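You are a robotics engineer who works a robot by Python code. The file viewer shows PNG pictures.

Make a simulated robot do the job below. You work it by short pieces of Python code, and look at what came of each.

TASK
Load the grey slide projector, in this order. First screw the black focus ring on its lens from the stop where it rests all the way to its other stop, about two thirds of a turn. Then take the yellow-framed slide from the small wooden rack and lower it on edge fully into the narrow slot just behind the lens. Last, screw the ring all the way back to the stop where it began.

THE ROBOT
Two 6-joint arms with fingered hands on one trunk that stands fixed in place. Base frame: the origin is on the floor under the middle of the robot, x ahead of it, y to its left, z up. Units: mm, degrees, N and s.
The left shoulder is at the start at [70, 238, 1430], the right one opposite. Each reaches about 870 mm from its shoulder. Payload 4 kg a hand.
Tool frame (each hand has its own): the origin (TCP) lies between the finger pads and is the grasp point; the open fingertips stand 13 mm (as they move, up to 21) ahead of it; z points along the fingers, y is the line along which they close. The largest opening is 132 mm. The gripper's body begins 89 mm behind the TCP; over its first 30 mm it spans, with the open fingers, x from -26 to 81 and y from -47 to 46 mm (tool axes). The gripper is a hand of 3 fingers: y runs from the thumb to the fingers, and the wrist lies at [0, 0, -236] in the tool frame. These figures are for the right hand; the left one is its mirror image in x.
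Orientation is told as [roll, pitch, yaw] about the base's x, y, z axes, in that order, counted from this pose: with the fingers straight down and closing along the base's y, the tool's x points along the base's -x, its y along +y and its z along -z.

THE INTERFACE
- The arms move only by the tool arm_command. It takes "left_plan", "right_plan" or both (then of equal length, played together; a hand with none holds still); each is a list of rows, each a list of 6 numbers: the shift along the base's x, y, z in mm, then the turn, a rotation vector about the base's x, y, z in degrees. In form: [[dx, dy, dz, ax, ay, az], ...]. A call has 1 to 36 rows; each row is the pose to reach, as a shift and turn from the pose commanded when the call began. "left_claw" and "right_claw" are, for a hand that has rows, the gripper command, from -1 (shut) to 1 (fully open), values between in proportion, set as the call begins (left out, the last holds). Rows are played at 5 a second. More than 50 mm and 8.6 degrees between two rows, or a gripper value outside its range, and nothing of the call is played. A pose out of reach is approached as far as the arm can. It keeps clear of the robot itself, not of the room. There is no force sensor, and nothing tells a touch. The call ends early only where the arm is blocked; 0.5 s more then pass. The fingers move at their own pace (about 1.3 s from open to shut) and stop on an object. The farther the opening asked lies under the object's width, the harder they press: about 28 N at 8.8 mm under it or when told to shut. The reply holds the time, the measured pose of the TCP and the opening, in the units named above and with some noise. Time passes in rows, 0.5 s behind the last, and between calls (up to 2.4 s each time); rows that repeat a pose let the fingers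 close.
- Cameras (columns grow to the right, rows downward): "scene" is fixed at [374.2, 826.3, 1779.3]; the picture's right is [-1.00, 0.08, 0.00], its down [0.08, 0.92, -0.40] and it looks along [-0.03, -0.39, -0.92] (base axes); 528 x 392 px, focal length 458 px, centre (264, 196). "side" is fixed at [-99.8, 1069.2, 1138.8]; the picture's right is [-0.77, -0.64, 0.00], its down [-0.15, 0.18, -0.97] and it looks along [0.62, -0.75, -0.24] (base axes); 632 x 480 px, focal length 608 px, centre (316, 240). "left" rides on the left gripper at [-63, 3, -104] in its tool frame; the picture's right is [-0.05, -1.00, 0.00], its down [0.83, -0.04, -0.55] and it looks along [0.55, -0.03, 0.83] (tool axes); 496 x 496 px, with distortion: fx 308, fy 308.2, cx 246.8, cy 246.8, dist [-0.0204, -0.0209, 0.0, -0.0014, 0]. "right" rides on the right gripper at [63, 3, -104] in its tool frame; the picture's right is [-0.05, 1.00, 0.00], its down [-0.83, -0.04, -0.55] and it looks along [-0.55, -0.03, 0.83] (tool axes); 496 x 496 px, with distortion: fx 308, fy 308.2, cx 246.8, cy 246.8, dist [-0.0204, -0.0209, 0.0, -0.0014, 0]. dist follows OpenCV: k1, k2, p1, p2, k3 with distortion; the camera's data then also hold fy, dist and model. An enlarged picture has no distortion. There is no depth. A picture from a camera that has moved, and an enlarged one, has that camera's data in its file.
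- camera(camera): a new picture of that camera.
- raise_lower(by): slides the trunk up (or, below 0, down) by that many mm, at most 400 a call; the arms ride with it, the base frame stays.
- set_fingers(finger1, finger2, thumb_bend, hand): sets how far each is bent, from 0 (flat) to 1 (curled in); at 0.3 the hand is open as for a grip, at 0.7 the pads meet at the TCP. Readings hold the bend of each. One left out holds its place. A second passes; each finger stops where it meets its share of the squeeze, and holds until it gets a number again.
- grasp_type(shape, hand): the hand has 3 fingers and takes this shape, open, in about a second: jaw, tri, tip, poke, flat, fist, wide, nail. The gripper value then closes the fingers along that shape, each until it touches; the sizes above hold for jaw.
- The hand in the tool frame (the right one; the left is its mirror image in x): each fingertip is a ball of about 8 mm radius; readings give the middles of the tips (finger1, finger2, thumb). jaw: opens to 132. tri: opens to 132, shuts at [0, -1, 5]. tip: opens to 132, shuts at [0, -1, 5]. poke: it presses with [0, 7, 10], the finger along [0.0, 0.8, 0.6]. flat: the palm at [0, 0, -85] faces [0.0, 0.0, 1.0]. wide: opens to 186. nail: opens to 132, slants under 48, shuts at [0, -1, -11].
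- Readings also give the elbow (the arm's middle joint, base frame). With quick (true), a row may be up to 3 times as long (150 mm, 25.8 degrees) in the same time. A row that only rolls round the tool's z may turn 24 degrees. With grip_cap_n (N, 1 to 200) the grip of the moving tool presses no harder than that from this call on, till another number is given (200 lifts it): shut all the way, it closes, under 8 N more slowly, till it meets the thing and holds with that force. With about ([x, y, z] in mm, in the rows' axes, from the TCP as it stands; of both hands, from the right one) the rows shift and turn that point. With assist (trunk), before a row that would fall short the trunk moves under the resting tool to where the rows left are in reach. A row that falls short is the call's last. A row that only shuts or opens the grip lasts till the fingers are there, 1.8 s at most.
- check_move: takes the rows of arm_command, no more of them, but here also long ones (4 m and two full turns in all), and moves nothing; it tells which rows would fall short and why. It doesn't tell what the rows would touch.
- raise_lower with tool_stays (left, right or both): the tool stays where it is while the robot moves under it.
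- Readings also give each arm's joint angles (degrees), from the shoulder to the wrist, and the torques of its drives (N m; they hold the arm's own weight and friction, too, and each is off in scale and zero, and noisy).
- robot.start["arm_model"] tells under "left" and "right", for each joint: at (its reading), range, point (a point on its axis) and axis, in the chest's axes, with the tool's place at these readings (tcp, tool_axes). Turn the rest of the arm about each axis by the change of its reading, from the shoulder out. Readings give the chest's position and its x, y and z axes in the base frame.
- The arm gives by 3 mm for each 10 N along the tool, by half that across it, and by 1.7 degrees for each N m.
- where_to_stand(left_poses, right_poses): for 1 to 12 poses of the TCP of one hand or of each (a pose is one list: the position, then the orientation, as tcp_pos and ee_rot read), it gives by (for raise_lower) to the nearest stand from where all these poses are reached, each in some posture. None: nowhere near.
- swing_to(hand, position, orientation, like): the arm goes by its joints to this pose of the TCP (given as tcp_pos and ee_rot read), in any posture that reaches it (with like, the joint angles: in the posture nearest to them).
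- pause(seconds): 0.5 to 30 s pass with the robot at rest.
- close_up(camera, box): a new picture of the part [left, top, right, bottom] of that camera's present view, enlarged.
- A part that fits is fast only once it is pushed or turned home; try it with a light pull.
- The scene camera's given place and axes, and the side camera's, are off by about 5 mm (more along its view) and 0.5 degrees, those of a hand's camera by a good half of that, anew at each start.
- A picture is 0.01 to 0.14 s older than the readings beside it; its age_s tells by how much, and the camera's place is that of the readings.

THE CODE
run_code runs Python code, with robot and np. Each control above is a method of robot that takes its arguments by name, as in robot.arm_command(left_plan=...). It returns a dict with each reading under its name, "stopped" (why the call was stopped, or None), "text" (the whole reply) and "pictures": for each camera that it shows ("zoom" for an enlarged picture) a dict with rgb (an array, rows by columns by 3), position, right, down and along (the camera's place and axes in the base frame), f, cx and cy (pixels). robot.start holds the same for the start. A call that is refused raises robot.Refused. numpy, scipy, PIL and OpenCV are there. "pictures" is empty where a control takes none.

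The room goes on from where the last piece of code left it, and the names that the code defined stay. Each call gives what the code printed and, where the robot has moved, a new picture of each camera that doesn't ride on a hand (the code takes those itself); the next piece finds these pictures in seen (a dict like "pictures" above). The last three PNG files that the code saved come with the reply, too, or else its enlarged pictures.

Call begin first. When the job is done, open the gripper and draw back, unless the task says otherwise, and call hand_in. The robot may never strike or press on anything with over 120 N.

Request:
begin()

```text
The code runs in /workdir/runs/start0.
time: 0.0
left_tcp_pos: [412.8, 450.7, 1064.7]
left_ee_rot: [-0.2, 0.0, 0.0]
left_width: 131.9
left_shape: jaw
left_bend: [0.3, 0.3, 0.3]
left_fingertips: [[-12.0, 74.8, 4.3], [11.3, 74.2, 4.8], [0.1, -75.2, 4.8]]
left_joint angles: [0.6, 58.5, 0.0, 108.6, 60.0, -100.1, 106.0]
left_joint torques: [7.55, 10.37, 1.39, 1.68, -0.07, 0.2, 0.13]
left_elbow: [102.5, 509.9, 1261.1]
right_tcp_pos: [545.1, -236.9, 1030.2]
right_ee_rot: [-0.1, -0.1, 0.0]
right_width: 131.7
right_shape: jaw
right_bend: [0.3, 0.3, 0.3]
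right_fingertips: [[12.2, 73.7, 4.8], [-11.7, 73.8, 5.6], [-0.5, -75.2, 4.3]]
right_joint angles: [27.4, 0.0, 0.0, 88.1, 0.0, -115.4, -90.0]
right_joint torques: [16.08, 0.49, 0.12, 4.67, 0.24, -0.03, 0.12]
right_elbow: [245.7, -236.0, 1157.0]
trunk travel left (down, up): [-875.0, 65.0]
chest position: [3.3, 0.9, 1429.4]
chest axes: [[1.0, 0.0, -0.0023], [0.0, 1.0, -0.001], [0.0023, 0.001, 1.0]]
at 0 s; pictures: scene, side
```

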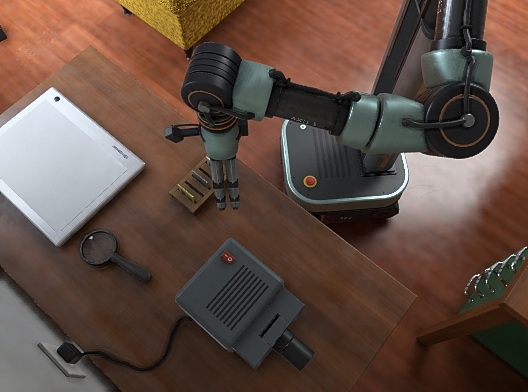

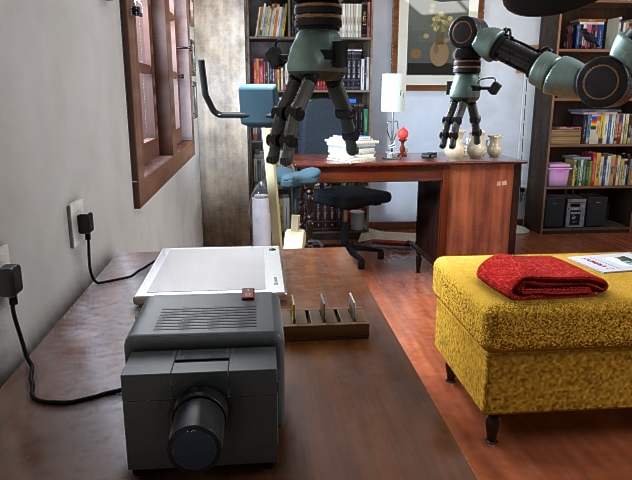

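```python
import json
from PIL import Image
def save(p,name):
    Image.fromarray(p['rgb']).save(name)
print({k:v for k,v in robot.start.items() if k not in('pictures','text')})
r=robot.close_up(camera='scene',box=[160,220,330,390]); z1=r['pictures']['zoom']; save(z1,'a.png'); print({k:v for k,v in z1.items() if k!='rgb'}, z1['rgb'].shape)
r=robot.close_up(camera='scene',box=[150,140,240,230]); z2=r['pictures']['zoom']; save(z2,'b.png')
r=robot.close_up(camera='side',box=[110,280,310,480]); z3=r['pictures']['zoom']; save(z3,'c.png')
```

```text
{'stopped': None, 'time': 0.0, 'left_tcp_pos': [412.8, 450.7, 1064.7], 'left_ee_rot': [-0.2, 0.0, 0.0], 'left_width': 131.9, 'left_shape': 'jaw', 'left_bend': [0.3, 0.3, 0.3], 'left_fingertips': [[-12.0, 74.8, 4.3], [11.3, 74.2, 4.8], [0.1, -75.2, 4.8]], 'left_joint angles': [0.6, 58.5, 0.0, 108.6, 60.0, -100.1, 106.0], 'left_joint torques': [7.55, 10.37, 1.39, 1.68, -0.07, 0.2, 0.13], 'left_elbow': [102.5, 509.9, 1261.1], 'right_tcp_pos': [545.1, -236.9, 1030.2], 'right_ee_rot': [-0.1, -0.1, 0.0], 'right_width': 131.7, 'right_shape': 'jaw', 'right_bend': [0.3, 0.3, 0.3], 'right_fingertips': [[12.2, 73.7, 4.8], [-11.7, 73.8, 5.6], [-0.5, -75.2, 4.3]], 'right_joint angles': [27.4, 0.0, 0.0, 88.1, 0.0, -115.4, -90.0], 'right_joint torques': [16.08, 0.49, 0.12, 4.67, 0.24, -0.03, 0.12], 'right_elbow': [245.7, -236.0, 1157.0], 'trunk travel left (down, up)': [-875.0, 65.0], 'chest position': [3.3, 0.9, 1429.4], 'chest axes': [[1.0, 0.0, -0.0023], [0.0, 1.0, -0.001], [0.0023, 0.001, 1.0]], 'arm_model': {'left': {'at': [0.59, 58.45, 0.0, 108.56, 59.95, -100.08, 105.98], 'range': [[-66.0, 170.0], [-23.0, 147.0], [0.0, 0.0], [2.0, 144.0], [-164.0, 164.0], [-115.0, 115.0], [-172.0, 172.0]], 'point': [[66.7, 166.5, 0.8], [66.7, 236.3, 0.8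], [67.3, 318.3, -49.4], [98.7, 509.6, -166.2], [203.9, 506.4, -162.9], [406.8, 448.2, -124.7], [407.0, 448.2, -179.7]], 'axis': [[0.0, -1.0, -0.001], [0.9999, 0.0, 0.0125], [0.0, 0.0, 0.0], [0.0107, -0.5223, -0.8527], [-0.9459, 0.2714, -0.1781], [-0.2755, -0.9613, -0.0018], [-0.0035, -0.0009, 1.0]], 'slides': [False, False, False, False, False, False, False], 'tcp': [407.6, 448.4, -361.1], 'tool_axes': [[-1.0, 0.0001, -0.0035], [0.0001, 1.0, 0.0009], [0.0035, 0.0009, -1.0]]}, 'right': {'at': [27.42, -0.02, 0.0, 88.14, -0.03, -115.36, -90.02], 'range': [[-66.0, 170.0], [-23.0, 147.0], [0.0, 0.0], [2.0, 144.0], [-164.0, 164.0], [-115.0, 115.0], [-172.0, 172.0]], 'point': [[66.7, -169.3, 0.4], [66.7, -239.1, 0.4], [111.2, -239.0, -84.9], [241.5, -238.7, -270.0], [345.4, -238.7, -253.2], [538.7, -238.8, -160.2], [539.0, -238.8, -215.2]], 'axis': [[0.0, -1.0, -0.001], [-0.8866, 0.0005, -0.4625], [0.0, 0.0, 0.0], [0.0001, -1.0, -0.0012], [0.9011, -0.0004, 0.4336], [-0.0001, -1.0, -0.0008], [0.0059, 0.0008, -1.0]], 'slides': [False, False, False, False, False, False, False], 'tcp': [540.1, -238.6, -396.5], 'tool_axes': [[-1.0, -0.0002, -0.0059], [-0.0002, 1.0, 0.0008], [0.0059, 0.0008, -1.0]]}}}
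{'position': array([ 374.2,  826.3, 1779.3]), 'right': array([-0.9966,  0.0822,  0.    ]), 'down': array([ 0.0755,  0.9153, -0.3956]), 'along': array([-0.0325, -0.3943, -0.9184]), 'f': 1055.7, 'cx': 307.8, 'cy': -55.3, 'age_s': 0.109} (392, 528, 3)
at 0 s; pictures: a.png, b.png, c.png
```

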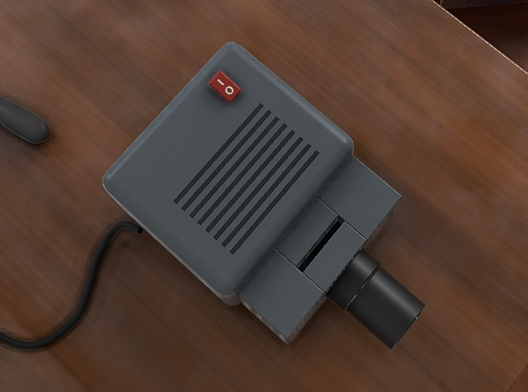

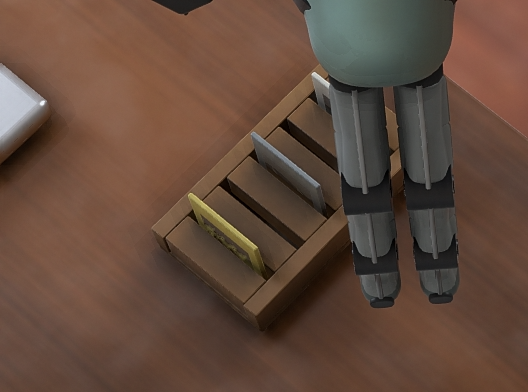

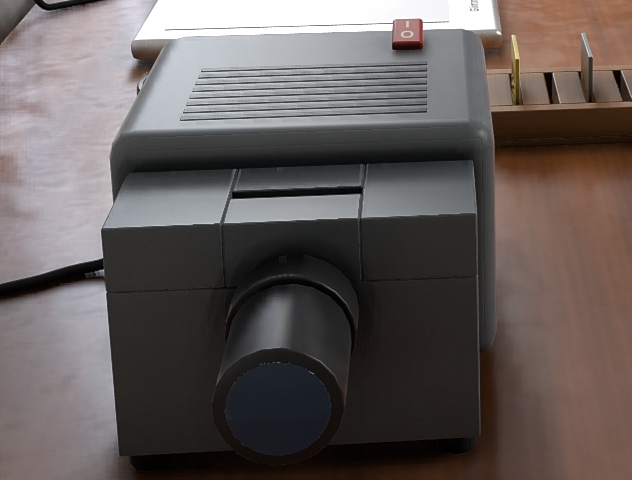

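```python
r=robot.close_up(camera='scene',box=[250,305,330,385]); z4=r['pictures']['zoom']; save(z4,'a.png')
r=robot.close_up(camera='side',box=[150,370,250,480]); z5=r['pictures']['zoom']; save(z5,'b.png')
r=robot.camera(camera='left'); l0=r['pictures']['left']; save(l0,'c.png'); print({k:v for k,v in l0.items() if k!='rgb'})
print(robot.start['pictures'].keys())
```

```text
{'position': array([ 475.4,  453.4, 1168.3]), 'right': array([ 5.260e-02, -9.987e-01,  5.000e-04]), 'down': array([-0.8302, -0.0434,  0.5558]), 'along': array([-0.555 , -0.0296, -0.8314]), 'f': 308.0, 'cx': 246.8, 'cy': 246.8, 'fy': 308.2, 'dist': array([-0.0204, -0.0209,  0.    , -0.0014,  0.    ]), 'model': 'radial', 'age_s': 0.112}
dict_keys(['scene', 'right', 'left', 'side'])
at 0 s; pictures: a.png, b.png, c.png
```

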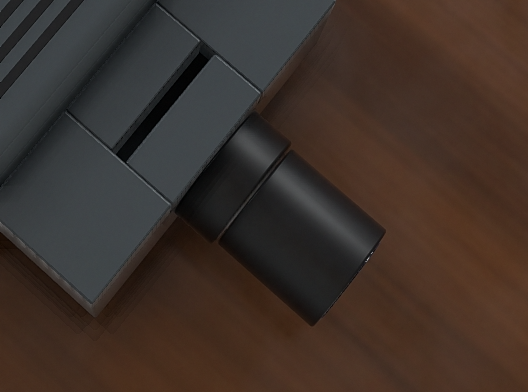

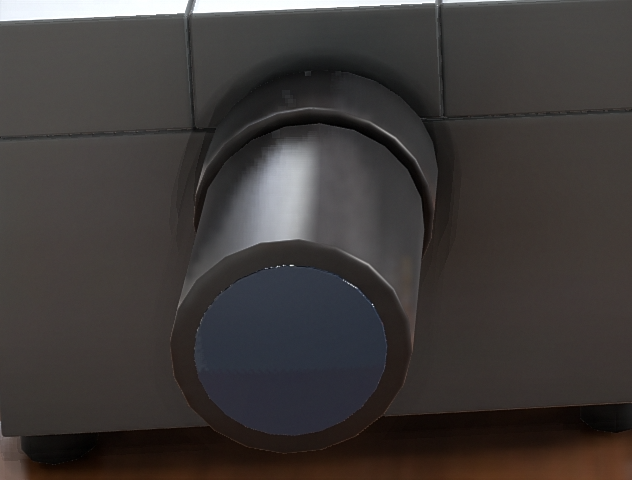

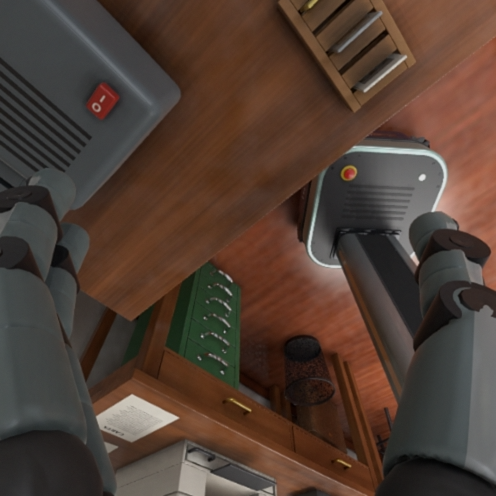

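```python
import cv2
def ray(p,u,v):
    f=p['f']; fy=p.get('fy',f)
    if 'dist' in p and p['dist'] is not None and np.any(p['dist']):
        K=np.array([[f,0,p['cx']],[0,fy,p['cy']],[0,0,1.]])
        x,y=cv2.undistortPoints(np.array([[[u,v]]],float),K,np.array(p['dist'],float))[0,0]
    else: x,y=(u-p['cx'])/f,(v-p['cy'])/fy
    d=np.array(p['along'])+x*np.array(p['right'])+y*np.array(p['down'])
    return np.array(p['position'],float),d/np.linalg.norm(d)
def tri(*obs):
    A=np.zeros((3,3));b=np.zeros(3);rs=[]
    for p,u,v in obs:
        o,d=ray(p,u,v);M=np.eye(3)-np.outer(d,d);A+=M;b+=M@o;rs.append((o,M))
    X=np.linalg.solve(A,b)
    return X.round(1),[round(float(np.linalg.norm(M@(X-o))),1) for o,M in rs]
def proj(p,X):
    d=np.array(X,float)-p['position']
    c=np.array([d@p['right'],d@p['down'],d@p['along']])
    f=p['f']; fy=p.get('fy',f)
    x,y=c[0]/c[2],c[1]/c[2]
    if 'dist' in p and p['dist'] is not None:
        k1,k2,p1,p2,k3=p['dist'];r2=x*x+y*y;g=1+k1*r2+k2*r2*r2+k3*r2**3
        x,y=x*g+2*p1*x*y+p2*(r2+2*x*x),y*g+p1*(r2+2*y*y)+2*p2*x*y
    return np.array([p['cx']+f*x,p['cy']+fy*y])
def onz(p,u,v,z):
    o,d=ray(p,u,v);return (o+d*(z-o[2])/d[2]).round(1)
print('switch',tri((z1,224,87),(z3,407,31),(l0,101,101)))
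print('cornerR',tri((z1,402,196),(z3,476,213)))
print('cornerL',tri((z1,289,343),(z3,103,229)))
print('slotR',tri((z4,206,53),(z3,362,190)))
print('slotL',tri((z4,121,158),(z3,232,196)))
print('lens',tri((z4,349,279),(z5,291,347)))
print('yellow top1',tri((z2,191,195),(z3,513,35)))
print('yellow top2',tri((z2,258,248),(z3,516,50)))
```

```text
switch (array([426.5, 570.5, 893. ]), [2.7, 4.3, 3.2])
cornerR (array([279.9, 673. , 874.1]), [2.7, 2.7])
cornerL (array([383.8, 780.1, 875.1]), [4.0, 4.0])
slotR (array([333.2, 688.3, 873.7]), [3.9, 3.9])
slotL (array([370.6, 725.9, 873.7]), [3.0, 3.0])
lens (array([283.9, 775.1, 834.3]), [3.0, 3.0])
yellow top1 (array([534.5, 364.9, 813.4]), [2.5, 2.5])
yellow top2 (array([498.6, 402. , 820.8]), [2.4, 2.4])
at 0 s; pictures: none, as the robot has not moved
```

```python
from scipy.spatial.transform import Rotation as Rot
R0=np.diag([-1.,1,-1])
def Rm(rpy): return Rot.from_euler('xyz',rpy,degrees=True).as_matrix()@R0
def rpy(R): return Rot.from_matrix(R@R0.T).as_euler('xyz',degrees=True)
def rv(a,deg):
    a=np.array(a,float);return Rot.from_rotvec(a/np.linalg.norm(a)*np.radians(deg)).as_matrix()
AM=robot.start['arm_model']['left']
def fk(q,chest=np.array([3.3,0.9,1429.4]),pts=False):
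    R=np.eye(3);t=np.zeros(3);P=[]
    for i in range(7):
        a=np.array(AM['axis'][i]);p=np.array(AM['point'][i])
        P.append(R@p+t+chest)
        if not a.any(): continue
        Ri=rv(a,q[i]-AM['at'][i]);ti=p-Ri@p
        t=R@ti+t;R=R@Ri
    pos=R@np.array(AM['tcp'])+t+chest;Rt=R@np.array(AM['tool_axes']).T
    return (pos,Rt,P) if pts else (pos,Rt)
from scipy.optimize import least_squares
lo=np.array([r[0] for r in AM['range']]);hi=np.array([r[1] for r in AM['range']]);idx=[0,1,3,4,5,6]
def ik(pos,R,q0,cz=1429.4):
    def f(x):
        q=np.zeros(7);q[idx]=x;p,Rt=fk(q,np.array([3.3,0.9,cz]))
        return np.r_[p-pos,200*Rot.from_matrix(Rt@R.T).as_rotvec()]
    x0=np.clip(np.array(q0,float)[idx],lo[idx]+1e-3,hi[idx]-1e-3)
    s=least_squares(f,x0,bounds=(lo[idx],hi[idx]));q=np.zeros(7);q[idx]=s.x
    return q.round(1),round(float(np.linalg.norm(s.fun)),1)
ax=np.array([-0.717,0.697,0]);ax/=np.linalg.norm(ax)
C=np.array([284,775,834.])-20*ax
q0=robot.start['left_joint angles']
np.set_printoptions(suppress=True,linewidth=160,precision=2)
for cz in (1429,1330,1230,1130):
  for yaw in (-44,136):
    print('cz',cz,'yaw',yaw)
    qq=list(q0)
    if yaw>0: qq[6]=-100
    for a in (-60,-45,-30,0,30,45,60):
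        R=rv(ax,a)@Rm([0,0,yaw]);print('  ',a,*ik(C,R,qq,cz))
```

```text
cz 1429 yaw -44
   -60 [ -17.8   41.2    0.    44.2 -104.4  -16.4  172. ] 2.8
   -45 [-20.9  48.1   0.   51.1  14.   -5.9  60.3] 0.0
   -30 [-15.3  52.2   0.   47.7  65.6 -24.    9.2] 0.0
   0 [ 22.9  50.3   0.   10.7  54.6 -54.7 -14.8] 26.1
   30 [ 28.4  50.1   0.   10.7  42.  -71.2 -10.7] 97.4
   45 [ 30.2  49.6   0.   10.8  37.5 -78.2 -10.5] 135.2
   60 [ 31.6  48.9   0.   10.7  33.2 -84.7 -11.2] 173.5
cz 1429 yaw 136
   -60 [ -17.    41.     0.    42.5 -111.2  -16.7   -1.6] 0.0
   -45 [ -20.9   48.1    0.    51.1   14.1   -5.9 -119.8] 0.0
   -30 [ -15.2   52.2    0.    47.7   65.6  -24.  -170.9] 0.0
   0 [   4.4   51.9    0.    36.1   54.8  -57.  -172. ] 42.1
   30 [  16.9   50.2    0.    27.4   44.9  -75.  -172. ] 108.2
   45 [  20.4   49.6    0.    24.8   41.9  -81.9 -172. ] 144.8
   60 [  23.    49.1    0.    22.9   39.7  -88.3 -172. ] 182.6
cz 1330 yaw -44
   -60 [-44.6  60.8   0.   74.9 -51.3 -27.5 144.2] 0.0
   -45 [-53.4  75.1   0.   77.5 -19.1 -18.4 130.6] 0.0
   -30 [-54.2  83.    0.   72.9  61.5 -11.9  59.2] 0.0
   0 [ 11.5  60.1   0.   31.9  63.2 -72.1  -4.7] 0.0
   30 [ 37.1  55.2   0.   10.7  36.5 -85.2 -12.4] 67.5
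   45 [ 38.6  54.2   0.   10.7  31.7 -91.7 -12.4] 105.9
   60 [ 39.7  53.    0.   10.7  27.1 -97.9 -13.5] 144.4
cz 1330 yaw 136
   -60 [-44.6  60.8   0.   74.9 -51.3 -27.5 -35.8] 0.0
   -45 [-53.4  75.1   0.   77.5 -19.1 -18.4 -49.4] 0.0
   -30 [ -54.2   83.     0.    72.8   61.6  -11.9 -120.9] 0.0
   0 [  -3.4   64.     0.    46.9   70.1  -67.8 -172. ] 16.3
   30 [  16.3   57.9    0.    34.8   51.9  -89.3 -172. ] 82.8
   45 [  21.8   56.2    0.    30.6   46.6  -96.3 -172. ] 119.4
   60 [  25.5   54.9    0.    27.3   42.8 -102.5 -172. ] 156.8
cz 1230 yaw -44
   -60 [-66.   82.2   0.   86.5 -40.2 -49.9 159.7] 40.2
   -45 [-66.   88.5   0.   83.4 -25.3 -36.5 153.3] 69.9
   -30 [-44.7  90.    0.   62.1 107.2 -33.   15.4] 66.7
   0 [-19.   81.5   0.   54.1  94.6 -69.9   7.9] 0.0
   30 [ 48.5  59.6   0.   10.7  27.8 -98.2 -14.2] 46.2
   45 [  49.3   58.1    0.    10.7   23.  -104.3  -14.7] 84.3
   60 [  49.5   56.4    0.    10.8   18.4 -110.4  -16.3] 122.0
cz 1230 yaw 136
   -60 [-66.   82.2   0.   86.5 -40.2 -49.9 -20.3] 40.3
   -45 [-66.   88.5   0.   83.4 -25.3 -36.4 -26.7] 70.0
   -30 [ -44.7   90.     0.    62.1  107.3  -33.  -164.7] 66.7
   0 [ -19.1   81.5    0.    54.2   94.7  -69.8 -172. ] 0.3
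   30 [  17.1   65.9    0.    40.6   58.6 -101.6 -172. ] 65.3
   45 [  23.9   62.9    0.    35.9   51.2 -109.3 -172. ] 101.5
   60 [  28.5   60.8    0.    31.4   46.2 -115.  -172. ] 138.1
cz 1130 yaw -44
   -60 [-66.   86.    0.   91.8 -34.  -68.8 155.5] 105.9
   -45 [-26.8  90.    0.   79.6  53.  -60.   64.3] 133.7
   -30 [-17.8  90.    0.   51.7  99.8 -66.8   6.8] 96.5
   0 [-14.6  90.    0.   50.8  99.7 -82.8   5.8] 17.7
   30 [  63.5   62.5    0.    10.7   14.8 -109.7  -16.6] 33.7
   45 [  63.7   60.7    0.     9.9    9.9 -115.   -17.8] 70.8
   60 [  69.5   58.5    0.     2.2   -0.8 -115.   -20.8] 108.8
cz 1130 yaw 136
   -60 [-66.   86.    0.   91.7 -34.  -68.8 -24.5] 105.9
   -45 [ -26.5   90.     0.    79.1   53.9  -59.8 -116.9] 133.7
   -30 [ -17.6   90.     0.    52.3   98.8  -66.9 -172. ] 96.5
   0 [ -12.8   89.3    0.    51.8   97.   -83.6 -172. ] 18.3
   30 [  21.1   73.     0.    44.5   62.5 -112.6 -172. ] 56.0
   45 [  18.7   73.2    0.    43.7   65.6 -115.  -172. ] 94.3
   60 [   9.    76.6    0.    46.1   76.9 -115.  -172. ] 137.0
at 0 s; pictures: none, as the robot has not moved
```

```python
S={}
def upd(r):
    for k,v in r.items():
        if k not in('pictures','text'): S[k]=v
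    return r
upd(robot.start)
def cur(): return np.array(S['left_tcp_pos'],float),Rm(S['left_ee_rot'])
def st():
    print('t',S['time'],'pos',S['left_tcp_pos'],'rot',S['left_ee_rot'],'w',S['left_width'],'q',S['left_joint angles'],'cz',S['chest position'][2],'stop',S.get('stopped'))
CAM=np.array([-63,3,-104.]);CAL=np.array([.55,-.03,.83]);CAL/=np.linalg.norm(CAL)
def viewpose(target,R,dist):
    cam=np.array(target)-R@CAL*dist
    return cam-R@CAM
for yaw in (-134,-110,-90,-44,0):
  for a in (0,-15,-30):
    R=rv(ax,a)@Rm([0,0,yaw])
    p=viewpose([320,740,850],R,260)
    qq=list(q0);qq[6]=106+yaw
    print(yaw,a,p,*ik(p,R,qq))
```

```text
-134 0 [267.52 678.7  962.64] [-48.5  90.    0.   71.1 110.5 -47.4 -71.6] 12.8
-134 -15 [249.11 659.76 937.95] [-59.1  90.    0.   82.9  81.7 -25.5 -39.6] 39.8
-134 -30 [235.78 646.05 907.28] [-66.   80.4   0.   95.7  -3.1 -29.3  34.9] 20.0
-110 0 [296.99 662.65 962.64] [-45.4  90.    0.   75.7 104.2 -47.1 -40. ] 3.3
-110 -15 [278.37 643.5  940.29] [-54.9  90.    0.   87.4  72.5 -29.9  -6.2] 30.2
-110 -30 [264.41 629.14 911.79] [-66.   85.1   0.   99.    0.7 -31.7  60. ] 12.7
-90 0 [324.83 659.45 962.64] [-22.8  74.7   0.   73.8  82.  -64.  -17.5] 0.0
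-90 -15 [305.8  639.87 944.72] [-51.4  90.    0.   88.3  72.1 -32.2  14. ] 19.5
-90 -30 [290.65 624.29 920.35] [-65.7  90.    0.   99.8   4.6 -32.1  81. ] 9.7
-44 0 [381.3  687.52 962.64] [  9.8  58.    0.   53.8  58.  -80.2  15.5] 0.0
-44 -15 [360.86 666.49 960.12] [-31.9  78.9   0.   82.3  71.3 -45.7  44.8] 0.0
-44 -30 [341.57 646.65 950.09] [-55.2  90.    0.   95.6  25.6 -30.9 104.6] 11.0
0 0 [400.55 744.83 962.64] [ 46.   51.7   0.   10.7  34.5 -72.   36.4] 6.4
0 -15 [378.82 722.47 974.23] [-12.4  69.3   0.   67.   68.8 -57.1  70.2] 0.0
0 -30 [355.73 698.72 977.35] [-49.6  90.    0.   85.5  47.2 -26.7 124.6] 18.6
at 0 s; pictures: none, as the robot has not moved
```

```python
CMD={'p':np.array([412.8,450.7,1064.7]),'R':Rm([0,0,0])}
def rows_to(poses):
    p0,Rr=CMD['p'],CMD['R']
    return [list(map(float,np.r_[p-p0,Rot.from_matrix(R@Rr.T).as_rotvec(degrees=True)])) for p,R in poses]
def interp(p0,Ra,p1,Rb,mm=25,deg=5):
    w=Rot.from_matrix(Rb@Ra.T).as_rotvec(degrees=True)
    n=int(max(1,np.ceil(np.linalg.norm(p1-p0)/mm),np.ceil(np.linalg.norm(w)/deg)))
    return [(p0+(p1-p0)*i/n,Rot.from_rotvec(w*i/n,degrees=True).as_matrix()@Ra) for i in range(1,n+1)]
def play(poses,**kw):
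    r=None
    for i in range(0,len(poses),36):
        ch=poses[i:i+36]
        r=upd(robot.arm_command(left_plan=rows_to(ch),**kw))
        p,R=cur()
        ep=np.linalg.norm(p-ch[-1][0]);er=np.degrees(Rot.from_matrix(R@ch[-1][1].T).magnitude())
        if r['stopped'] or ep>8 or er>5:
            print('!! off',ep,er,r['stopped']);print(r['text'][:600]);CMD['p'],CMD['R']=p,R;return False
        CMD['p'],CMD['R']=np.array(ch[-1][0]),ch[-1][1]
    return True
def goto(p,R=None,mm=25,deg=5,**kw):
    if R is None:R=CMD['R']
    return play(interp(CMD['p'],CMD['R'],np.array(p,float),R,mm,deg),**kw)
def chk(poses):
    r=robot.check_move(left_plan=rows_to(poses));print(r['text'][:900]);return r
def cam(name=None,c='left'):
    p=robot.camera(camera=c)['pictures'][c]
    if name: save(p,name)
    return p
def zoom(c,box,name=None):
    p=robot.close_up(camera=c,box=[int(round(b)) for b in box])['pictures']['zoom']
    if name: save(p,name)
    return p
P=interp(CMD['p'],CMD['R'],np.array([325,660,985.]),Rm([0,0,-90]))
chk(P)
```

```text
left hand would fall short: row 8, 9, 10, 11, 12, 13, 14, 15, 16, 17, 18 (row 8: the arm can't take that pose from this posture; short by 7.0 mm and 2.0 degrees; the last pose is in reach with the trunk moved by 50.0 mm; with assist the robot looks for a place from which the rows are in reach)
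left fingertips at the last pose, as now bent (base frame): [[397.0, 647.0, 981.0], [397.0, 671.0, 981.0], [248.0, 659.0, 982.0]]
at 0 s; pictures: scene, side
```

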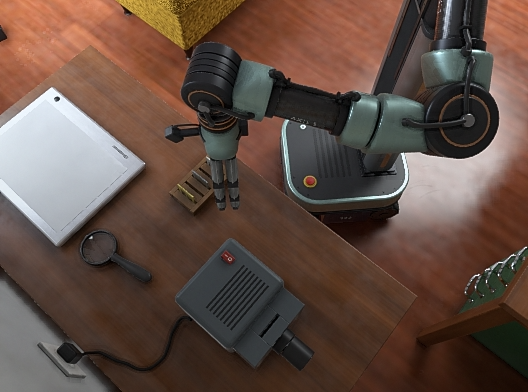

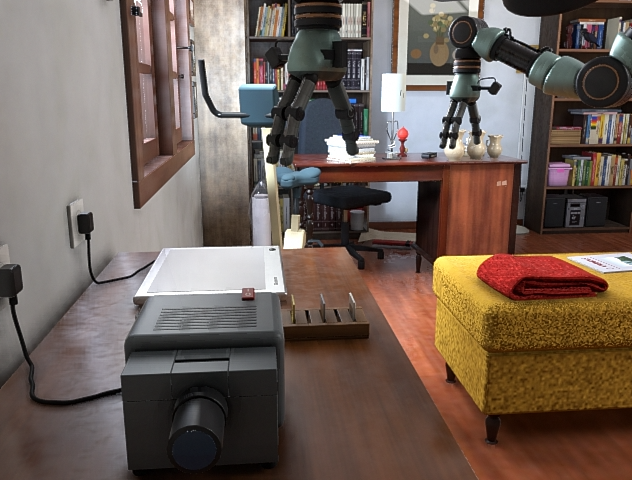

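```python
def ikpath(P,q=None,cz=None,show=True):
    q=np.array(S['left_joint angles'] if q is None else q,float);cz=cz or S['chest position'][2];out=[]
    for p,R in P:
        q,e=ik(p,R,q,cz);out.append((q,e))
        if show:print(np.round(p),q,e)
    return out
_=ikpath(P)
```

```text
[ 408.  462. 1060.] [ -1.3  60.6   0.  106.7  61.4 -97.   99.6] 0.0
[ 403.  474. 1056.] [ -4.   64.    0.  105.8  63.9 -93.1  94.2] 0.0
[ 398.  486. 1051.] [ -6.8  67.4   0.  104.8  66.5 -89.1  88.6] 0.0
[ 393.  497. 1047.] [ -9.9  70.8   0.  103.7  69.2 -84.9  82.9] 0.0
[ 388.  509. 1043.] [-13.2  74.4   0.  102.4  72.1 -80.5  77.1] 0.0
[ 384.  520. 1038.] [-16.9  78.3   0.  101.1  75.3 -75.7  71.2] 0.0
[ 379.  532. 1034.] [-21.5  82.9   0.   99.7  79.3 -70.1  65.2] 0.0
[ 374.  544. 1029.] [-28.6  90.    0.   98.   85.8 -62.   59. ] 0.6
[ 369.  555. 1025.] [-29.5  90.    0.   95.9  86.8 -61.3  51.7] 2.3
[ 364.  567. 1020.] [-30.5  90.    0.   93.7  88.  -60.5  44.2] 3.6
[ 359.  579. 1016.] [-31.4  90.    0.   91.6  89.2 -59.6  36.7] 4.5
[ 354.  590. 1012.] [-32.5  90.    0.   89.4  90.6 -58.7  29.2] 5.1
[ 349.  602. 1007.] [-33.5  90.    0.   87.2  92.1 -57.7  21.5] 5.3
[ 345.  613. 1003.] [-34.6  90.    0.   85.   93.6 -56.6  13.9] 5.0
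[340. 625. 998.] [-35.8  90.    0.   82.9  95.3 -55.5   6.1] 4.4
[335. 637. 994.] [-37.   90.    0.   80.7  97.  -54.4  -1.6] 3.4
[330. 648. 989.] [-38.2  90.    0.   78.7  98.9 -53.2  -9.4] 1.9
[325. 660. 985.] [-39.5  90.    0.   76.6 100.8 -51.9 -17.2] 0.0
at 0 s; pictures: none, as the robot has not moved
```

```python
def trunk(by,stay=False):
    if stay: r=upd(robot.raise_lower(by=by,tool_stays='left'))
    else:
        r=upd(robot.raise_lower(by=by)); CMD['p']=CMD['p']+np.array([0,0,by])
    st()
trunk(60)
P=interp(CMD['p'],CMD['R'],np.array([325,660,985.]),Rm([0,0,-90]))
r=robot.check_move(left_plan=rows_to(P));print(r['text'])
if 'fall short' not in r['text']:
    play(P);st();l1=cam('a.png')
```

```text
t 1.3 pos [412.1, 450.7, 1124.6] rot [-0.2, 0.0, 0.0] w 131.9 q [0.7, 58.4, 0.0, 108.5, 60.0, -100.2, 105.9] cz 1489.7 stop None
every row is in reach
left fingertips at the last pose, as now bent (base frame): [[397.0, 647.0, 981.0], [397.0, 671.0, 981.0], [248.0, 659.0, 982.0]]
t 5.4 pos [324.1, 659.3, 983.5] rot [-0.1, 0.1, -90.2] w 131.9 q [-15.4, 65.6, 0.0, 69.1, 72.5, -67.0, -20.9] cz 1489.5 stop None
at 5 s; pictures: scene, side, a.png
```

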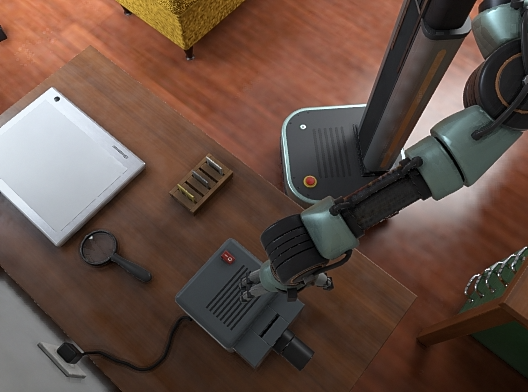

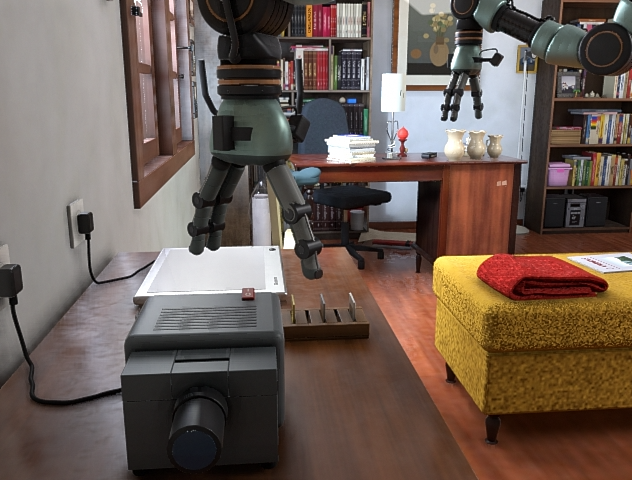

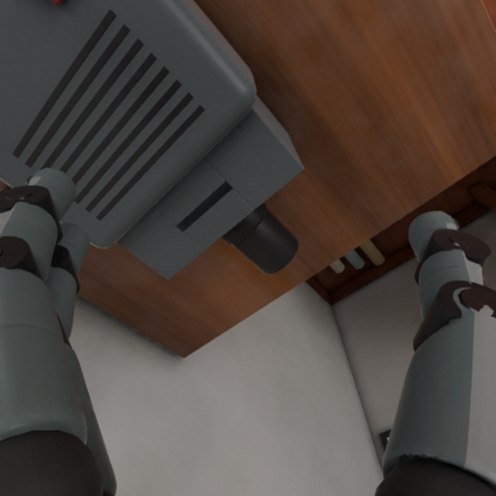

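```python
lz1=zoom('left',[160,150,320,310],'a.png')
sz2=zoom('scene',[160,145,240,220],'b.png')
dz2=zoom('side',[275,280,380,350],'c.png')
```

```text
at 5 s; pictures: a.png, b.png, c.png
```

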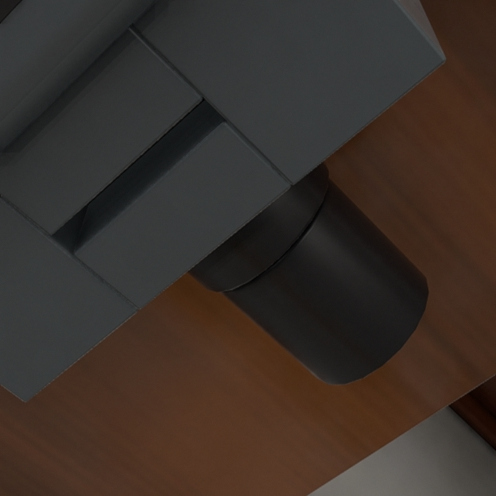

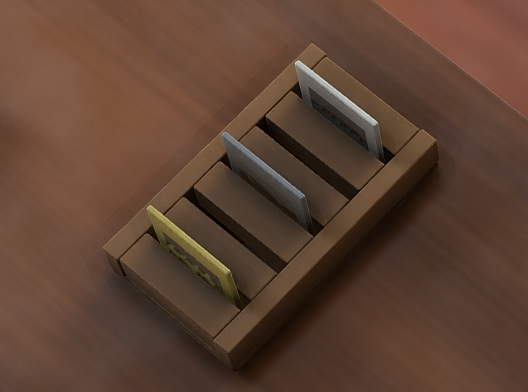

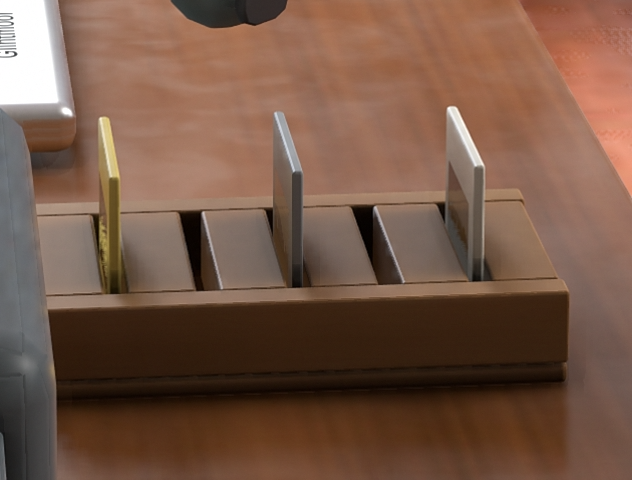

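```python
print('A',tri((z1,402,196),(z3,476,213),(lz1,445,61)))
print('B',tri((z1,289,343),(z3,103,229),(lz1,25,402)))
for n,uv in dict(A=(445,61),B=(25,402),s1=(204,98),s2=(226,121),s3=(73,254),s4=(51,234),m1=(292,186),m2=(139,309)).items(): print(n,onz(lz1,*uv,875))
print('yel',tri((sz2,150,207),(dz2,103,118)),tri((sz2,228,269),(dz2,114,177)))
print('rack bottom corner',tri((sz2,437,163),(dz2,566,378)),'top',tri((sz2,436,141),(dz2,567,291)))
def bestik(p,R,cz):
    sols=[]
    for q in ([-20,60,0,60,60,-60,0],[-20,60,0,60,60,-60,-150],[-20,60,0,60,60,-60,150],[-40,60,0,70,-50,-30,-30],[-40,60,0,70,-50,-30,140],[-40,60,0,70,-120,50,0],[-40,60,0,70,120,30,140],[-40,60,0,70,120,30,-140]):
        qq,e=ik(p,R,q,cz)
        if e<0.5 and not any(np.abs(qq-s).max()<2 for s in sols): sols.append(qq)
    return sols
for cz in (1290,1330,1370,1400):
    print('cz',cz)
    for a in range(10,-100,-10):
        R=rv(ax,a)@Rm([0,0,136]);print('  ',a,*[s.round().astype(int) for s in bestik(C,R,cz)])
```

```text
A (array([280.9, 672.2, 873. ]), [2.8, 3.0, 1.2])
B (array([386.2, 779.2, 874.2]), [4.4, 4.5, 2.8])
A [282.5 671.  875. ]
B [388.7 778.2 875. ]
s1 [337.9 682.7 875. ]
s2 [332.6 688.2 875. ]
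s3 [371.6 727.3 875. ]
s4 [376.8 721.5 875. ]
m1 [315.7 704.7 875. ]
m2 [354.8 743.8 875. ]
yel (array([534.8, 364.3, 813. ]), [2.4, 2.4]) (array([501. , 397.5, 813. ]), [2.1, 2.1])
rack bottom corner (array([407.7, 326.1, 758.4]), [3.1, 3.1]) top (array([406.9, 327.2, 783.4]), [2.8, 2.8])
cz 1290
   10
   0 [   0   67    0   44 -107   74    2]
   -10 [ -34   82    0   61   99  -47 -168] [-34  81   0  61 -81  47  12]
   -20
   -30
   -40
   -50
   -60 [-62  78   0  84 -43 -39 -22] [-62  78   0  84 137  39 158]
   -70 [-50  63   0  79 -59 -40 -27] [-50  63   0  79 121  40 154]
   -80 [-40  52   0  71 -78 -44 -21] [-40  52   0  71 102  44 159]
   -90 [-31  44   0  60 -97 -50 -11] [-31  44   0  60  83  50 169]
cz 1330
   10
   0 [  12   60    0   32 -117   72   -5]
   -10 [ -16   68    0   53   81  -54 -171] [-16  68   0  53 -99  54   9]
   -20 [ -38   76    0   65   87  -32 -158] [-38  76   0  65 -93  32  22]
   -30 [ -54   83    0   73   62  -12 -121] [ -54   83    0   73 -118   12   59]
   -40 [-56  80   0  77  -5 -14 -58]
   -50 [-51  70   0  78 -30 -22 -44] [-51  70   0  78 150  22 136]
   -60 [-45  61   0  75 -51 -28 -36] [-45  61   0  75 129  28 144]
   -70 [-38  52   0  69 -73 -33 -25] [-38  52   0  69 107  33 155]
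   -80 [-30  45   0  59 -94 -40 -13] [-30  45   0  59  86  40 167]
   -90 [ -19   38    0   43 -113  -50   -1]
cz 1370
   10
   0
   -10 [  -4   60    0   43 -109   55    2]
   -20 [ -22   64    0   57   75  -38 -166] [ -22   64    0   57 -105   38   14]
   -30 [ -33   65    0   65   63  -23 -148] [ -33   65    0   65 -117   23   32]
   -40 [ -37   63    0   68   24  -14 -109] [ -37   63    0   68 -156   14   71]
   -50 [-37  58   0  68 -29 -15 -62] [-37  58   0  68 151  15 118]
   -60 [-33  51   0  64 -65 -21 -34] [-33  51   0  64 115  21 146]
   -70 [-28  44   0  57 -92 -29 -16] [-28  44   0  57  88  29 164]
   -80 [ -19   38    0   42 -113  -40    0]
   -90
cz 1400
   10
   0
   -10 [   6   54    0   31 -114   54   -6]
   -20 [ -13   58    0   48 -109   39    7]
   -30 [ -24   58    0   57   63  -24 -159] [ -24   58    0   57 -117   24   21]
   -40 [ -28   56    0   60   34  -13 -130] [ -28   56    0   60 -146   13   50]
   -50 [-28  51   0  60 -34 -10 -66] [-28  51   0  60 146  10 114]
   -60 [-26  46   0  55 -84 -17 -23] [-26  46   0  55  96  17 157]
   -70 [ -19   40    0   44 -110  -28   -2]
   -80 [   1   34    0   11 -140  -48   19] [   1   34    0   11   40   48 -161]
   -90
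at 5 s; pictures: none, as the robot has not moved
```

```python
def Rg(a,yaw=136.0,axis=None): return rv(ax if axis is None else axis,a)@Rm([0,0,yaw])
W=[(np.array([270,690,985.]),rv(ax,-10)@Rm([0,0,-140])),(np.array([275,725,975.]),rv(ax,-20)@Rm([0,0,-185])),(C+np.array([0,0,138.]),Rg(-30))]
P=[];p,R=CMD['p'],CMD['R']
for w in W:
    P+=interp(p,R,*w);p,R=w
_=ikpath(P);print(len(P));print(robot.check_move(left_plan=rows_to(P))['text'])
```

```text
[320. 663. 985.] [-16.1  65.7   0.   68.8  72.2 -65.8 -25.4] 0.0
[315. 665. 985.] [-19.1  67.2   0.   70.   73.6 -63.3 -28.9] 0.0
[310. 668. 985.] [-22.2  69.    0.   71.2  75.2 -60.5 -32.4] 0.0
[305. 671. 985.] [-25.6  70.8   0.   72.4  76.9 -57.3 -35.9] 0.0
[300. 674. 985.] [-29.2  72.9   0.   73.5  79.  -53.9 -39.5] 0.0
[295. 676. 985.] [-33.3  75.3   0.   74.5  81.4 -50.  -43.1] 0.0
[290. 679. 985.] [-37.9  78.    0.   75.4  84.4 -45.6 -46.9] 0.0
[285. 682. 985.] [-43.4  81.5   0.   76.2  88.5 -40.3 -50.9] 0.0
[280. 685. 985.] [-53.1  88.2   0.   76.9  97.5 -31.6 -56. ] 0.0
[275. 687. 985.] [-56.4  90.    0.   76.4 101.6 -28.4 -62.3] 3.0
[270. 690. 985.] [-57.5  90.    0.   75.8 103.4 -27.  -68.6] 6.1
[270. 694. 984.] [-57.9  90.    0.   76.  101.5 -25.8 -71.3] 5.6
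[271. 697. 983.] [-58.3  90.    0.   76.1  99.8 -24.5 -74.1] 5.0
[272. 700. 982.] [-58.8  90.    0.   76.2  98.1 -23.2 -77. ] 4.4
[272. 704. 981.] [-59.4  90.    0.   76.2  96.6 -21.8 -79.9] 3.8
[272. 708. 980.] [-60.   90.    0.   76.2  95.1 -20.3 -82.9] 3.2
[273. 711. 979.] [-60.6  90.    0.   76.1  93.7 -18.8 -86. ] 2.4
[274. 714. 978.] [-61.2  90.    0.   76.   92.5 -17.2 -89.2] 1.6
[274. 718. 977.] [-61.9  90.    0.   75.9  91.5 -15.5 -92.6] 0.7
[274. 722. 976.] [-59.3  87.5   0.   75.6  87.8 -16.4 -96.6] 0.0
[275. 725. 975.] [ -56.4   84.8    0.    74.9   85.1  -17.5 -101.9] 0.0
[278. 729. 975.] [ -53.2   82.3    0.    74.5   79.9  -19.3 -104.5] 0.0
[280. 733. 974.] [ -50.7   80.3    0.    74.    76.1  -20.4 -107.7] 0.0
[283. 737. 974.] [ -48.7   78.7    0.    73.5   72.9  -21.  -111.3] 0.0
[285. 741. 974.] [ -47.    77.3    0.    72.9   70.3  -21.3 -115.2] 0.0
[288. 745. 973.] [ -45.4   75.9    0.    72.2   68.2  -21.4 -119.3] 0.0
[291. 749. 973.] [ -43.9   74.7    0.    71.5   66.5  -21.3 -123.9] 0.0
[293. 753. 973.] [ -42.5   73.5    0.    70.6   65.2  -21.  -128.7] 0.0
[296. 757. 972.] [ -41.1   72.4    0.    69.7   64.4  -20.5 -134. ] 0.0
[298. 761. 972.] [ -39.8   71.3    0.    68.6   64.1  -19.9 -139.7] 0.0
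30
left hand would fall short: row 9, 10, 11, 12, 13, 14, 15, 16, 17, 18, 19, 20, 21 (row 9: the arm can't take that pose from this posture; short by 5.0 mm and 2.0 degrees; another posture of the arm reaches the last pose; with assist the robot looks for a place from which the rows are in reach)
left fingertips at the last pose, as now bent (base frame): [[245.0, 724.0, 932.0], [262.0, 707.0, 932.0], [343.0, 808.0, 1008.0]]
at 5 s; pictures: scene, side
```

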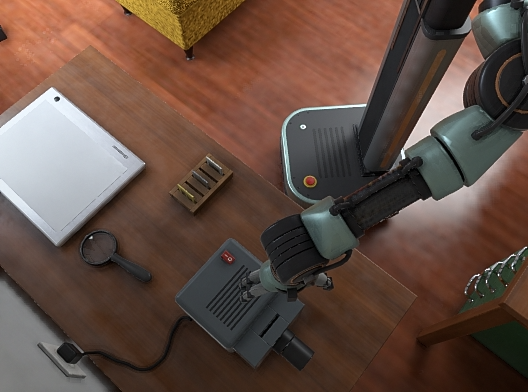

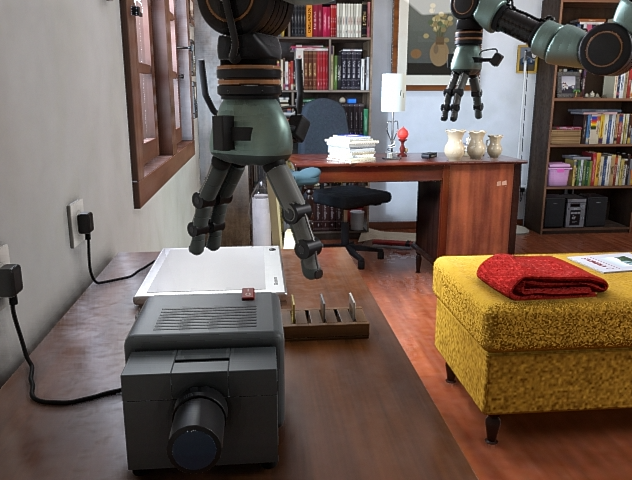

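```python
W=[(np.array([305,720,965.]),rv(ax,-10)@Rm([0,0,-140])),(np.array([298,750,962.]),rv(ax,-20)@Rm([0,0,-185])),(C+np.array([0,0,138.]),Rg(-30))]
P=[];p,R=CMD['p'],CMD['R']
for w in W:
    P+=interp(p,R,*w);p,R=w
t=robot.check_move(left_plan=rows_to(P))['text'];print(t)
V=[]
if 'fall short' not in t:
    for w,n in zip(W,'abc'):
        if not goto(*w):break
        robot.pause(seconds=0.5);st();V.append(cam(n+'.png'))
        c=proj(V[-1],[335,724,865]);print(c)
        V[-1]['z']=zoom('left',[max(0,c[0]-130),max(0,c[1]-130),max(0,c[0]-130)+260,max(0,c[1]-130)+260],n+'.png')
```

```text
every row is in reach
left fingertips at the last pose, as now bent (base frame): [[245.0, 724.0, 932.0], [262.0, 707.0, 932.0], [343.0, 808.0, 1008.0]]
t 8.7 pos [302.8, 717.9, 966.5] rot [-1.2, 9.9, -140.1] w 131.9 q [-23.8, 67.9, 0.0, 64.4, 76.6, -49.6, -75.2] cz 1489.5 stop None
[221.85 167.69]
t 11.6 pos [295.7, 749.6, 962.3] rot [-15.8, 12.3, 173.1] w 131.9 q [-32.1, 69.7, 0.0, 64.9, 77.3, -33.8, -117.9] cz 1489.5 stop None
[176.3 180.6]
t 14.5 pos [297.2, 760.8, 972.9] rot [-30.1, 0.1, 135.9] w 131.9 q [-43.9, 74.1, 0.0, 70.6, 61.7, -17.5, -133.2] cz 1489.5 stop None
[171.18 224.17]
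at 15 s; pictures: scene, side, a.png, b.png, c.png
```

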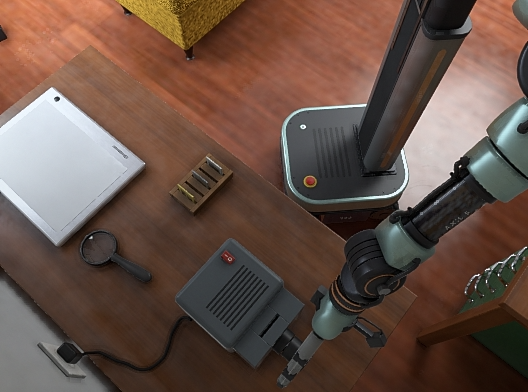

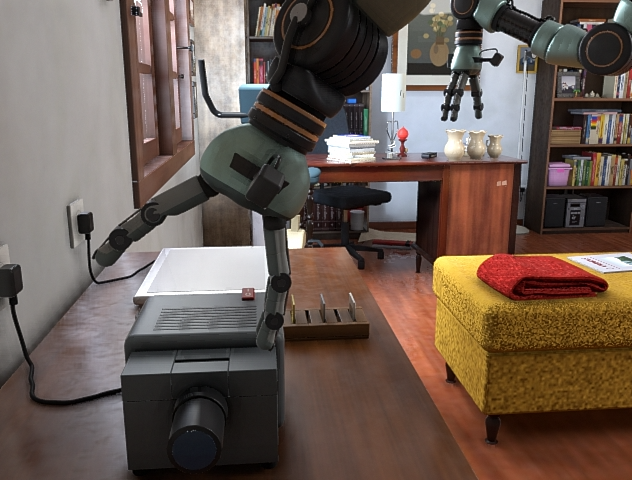

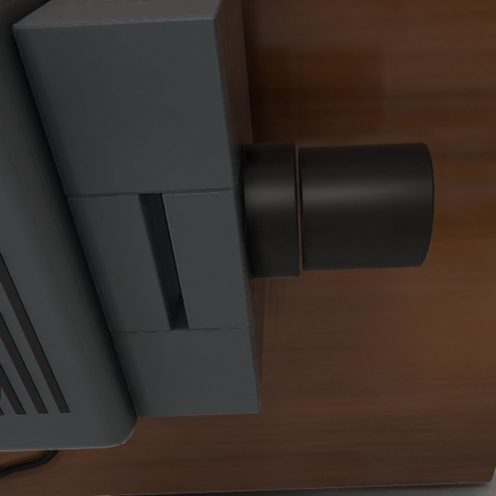

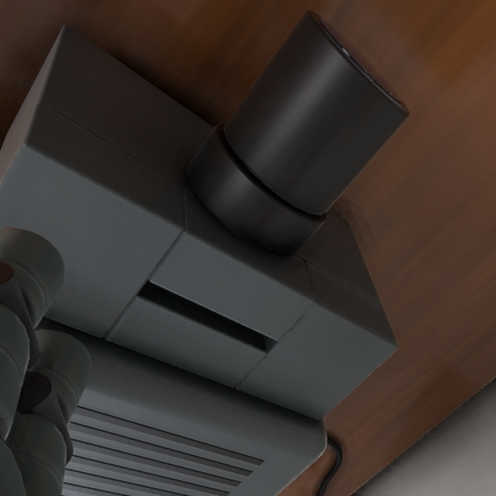

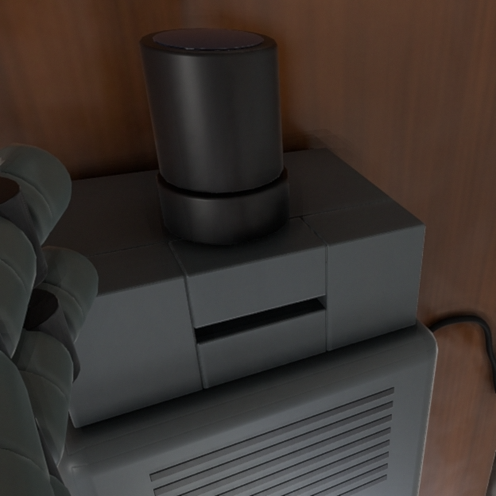

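```python
obs=[(lz1,dict(A=(445,61),B=(25,402),s1=(204,98),s2=(226,121),s3=(73,254),s4=(51,234),m1=(292,186),m2=(139,309))),
(V[0]['z'],dict(A=(216,17),B=(259,412),m1=(235,188),m2=(249,327),s1=(139,194),s2=(162,193),s3=(189,328),s4=(170,330))),
(V[1]['z'],dict(A=(26,144),B=(396,347),m1=(186,230),m2=(313,302),s2=(149,280),s1=(137,294),s3=(278,341),s4=(267,355))),
(V[2]['z'],dict(B=(425,224),m1=(186,277),m2=(326,246),s2=(194,328),s1=(197,344),s3=(326,294),s4=(327,309)))]
def corr(p,m,e=np.zeros(6)):
    B=np.array([p['right'],p['down'],p['along']]).T
    q=dict(p);q['position']=np.array(p['position'])+B@(m[:3]+e[:3])
    B2=B@Rot.from_rotvec(m[3:]+e[3:],degrees=True).as_matrix()
    q['right'],q['down'],q['along']=B2.T;return q
def model(x):
    o=x[:3];a=np.array([np.cos(np.radians(x[3])),np.sin(np.radians(x[3])),0]);u=np.array([a[1],-a[0],0])
    hw,hs,d1,d2=x[4:8]
    return dict(A=o-hw*u,B=o+hw*u,m1=o-hs*u,m2=o+hs*u,s2=o-hs*u-d1*a,s3=o+hs*u-d1*a,s1=o-hs*u-d2*a,s4=o+hs*u-d2*a)
def res(x):
    M=model(x);m=x[8:14];r=[m[:3]/2.0,m[3:]/0.3]
    for i,(p,o) in enumerate(obs):
        e=x[14+6*i:20+6*i];q=corr(p,m,e);r+=[e[:3]/0.5,e[3:]/0.1]
        for k,uv in o.items(): r.append((proj(q,M[k])-uv)/1.0)
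    return np.concatenate(r)
x0=np.r_[335,724,875,135,75,27,23,31,np.zeros(6+6*len(obs))]
s=least_squares(res,x0);X=s.x;print(X[:8],X[8:14],s.cost,len(s.fun));print(np.sqrt(np.diag(np.linalg.inv(s.jac.T@s.jac)))[:14])
print(X[14:].reshape(-1,6));print(np.abs(s.fun).max())
```

```text
[335.09 723.88 876.41 135.01  74.78  27.44  23.43  31.1 ] [-0.18  1.07 -0.79 -0.02  0.21  0.26] 16.932178607731185 92
[0.76 0.48 3.05 0.3  1.   0.37 0.34 0.43 0.93 1.4  1.85 0.18 0.22 0.27]
[[-0.39 -0.31  0.27  0.08 -0.03 -0.03]
 [ 0.48  0.23  0.   -0.04  0.07  0.02]
 [-0.13 -0.13 -0.49  0.03 -0.02  0.01]
 [ 0.03  0.27  0.16 -0.07 -0.    0.03]]
2.0143751710910465
at 15 s; pictures: none, as the robot has not moved
```

```python
MNT=X[8:14].copy()
O=X[:3].copy();ax=np.array([np.cos(np.radians(X[3])),np.sin(np.radians(X[3])),0]);U=np.array([ax[1],-ax[0],0])
cs=[corr(p,MNT,X[14+6*i:20+6*i]) for i,(p,o) in enumerate(obs)]
sil=[(0,[(331,178),(424,277),(228,294),(315,377)]),(1,[(310,147),(415,143),(310,270),(415,266)]),(2,[(230,121),(303,17),(331,205),(405,118)]),(3,[(159,165),(141,50),(283,165),(277,50)])]
def r2(y):
    c=O+y[0]*U+np.array([0,0,y[1]]);out=[]
    for i,pts in sil:
        for uv in pts:
            o,d=ray(cs[i],*uv);n=np.cross(d,ax);n/=np.linalg.norm(n);out.append(abs((o-c)@n)-y[2])
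    return out
s2=least_squares(r2,[0,-40,21]);print(s2.x,np.round(s2.fun,2))
AX0=O+s2.x[0]*U+np.array([0,0,s2.x[1]]);RAD=s2.x[2];print(AX0)
def along_axis(p,u,v):
    o,d=ray(p,u,v)
    A=np.array([d,-ax]).T;t=np.linalg.lstsq(A,AX0-o,rcond=None)[0];return round(t[1],1)
print('rear',along_axis(cs[1],299,148),along_axis(cs[1],303,269),'front',along_axis(cs[2],308,11),along_axis(cs[2],410,112),along_axis(cs[3],140,42),along_axis(cs[3],277,44))
from PIL import ImageDraw
def draw(p,pts,name,col=(255,0,0),sc=2,gain=1.0):
    im=Image.fromarray(np.clip(p['rgb']*gain,0,255).astype('uint8'));im=im.resize((im.width*sc,im.height*sc),Image.BICUBIC);d=ImageDraw.Draw(im)
    for Xp in pts:
        u,v=(proj(p,Xp)+0.5)*sc;d.ellipse([u-1.5,v-1.5,u+1.5,v+1.5],fill=col)
    im.save(name)
def circ(t,r): return [AX0+t*ax+r*(np.cos(b)*U+np.sin(b)*np.array([0,0,1])) for b in np.linspace(0,2*np.pi,36)]
draw(cs[1],circ(21,RAD)+circ(71,RAD),'a.png',gain=1.8);draw(cs[2],circ(21,RAD)+circ(71,RAD),'b.png',gain=1.8)
zz=zoom('left',[90,85,200,200]);draw(zz,[],'c.png',gain=2.2)
```

```text
[ -0.01 -40.1   23.68] [ 0.49 -0.16 -0.7   0.58  0.05 -0.05 -0.12 -0.08 -0.53 -0.12  0.22 -0.26  0.37 -0.02  0.37 -0.01]
[335.08 723.88 836.31]
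rear 21.9 21.9 front 70.5 71.4 70.1 70.0
at 15 s; pictures: a.png, b.png, c.png
```

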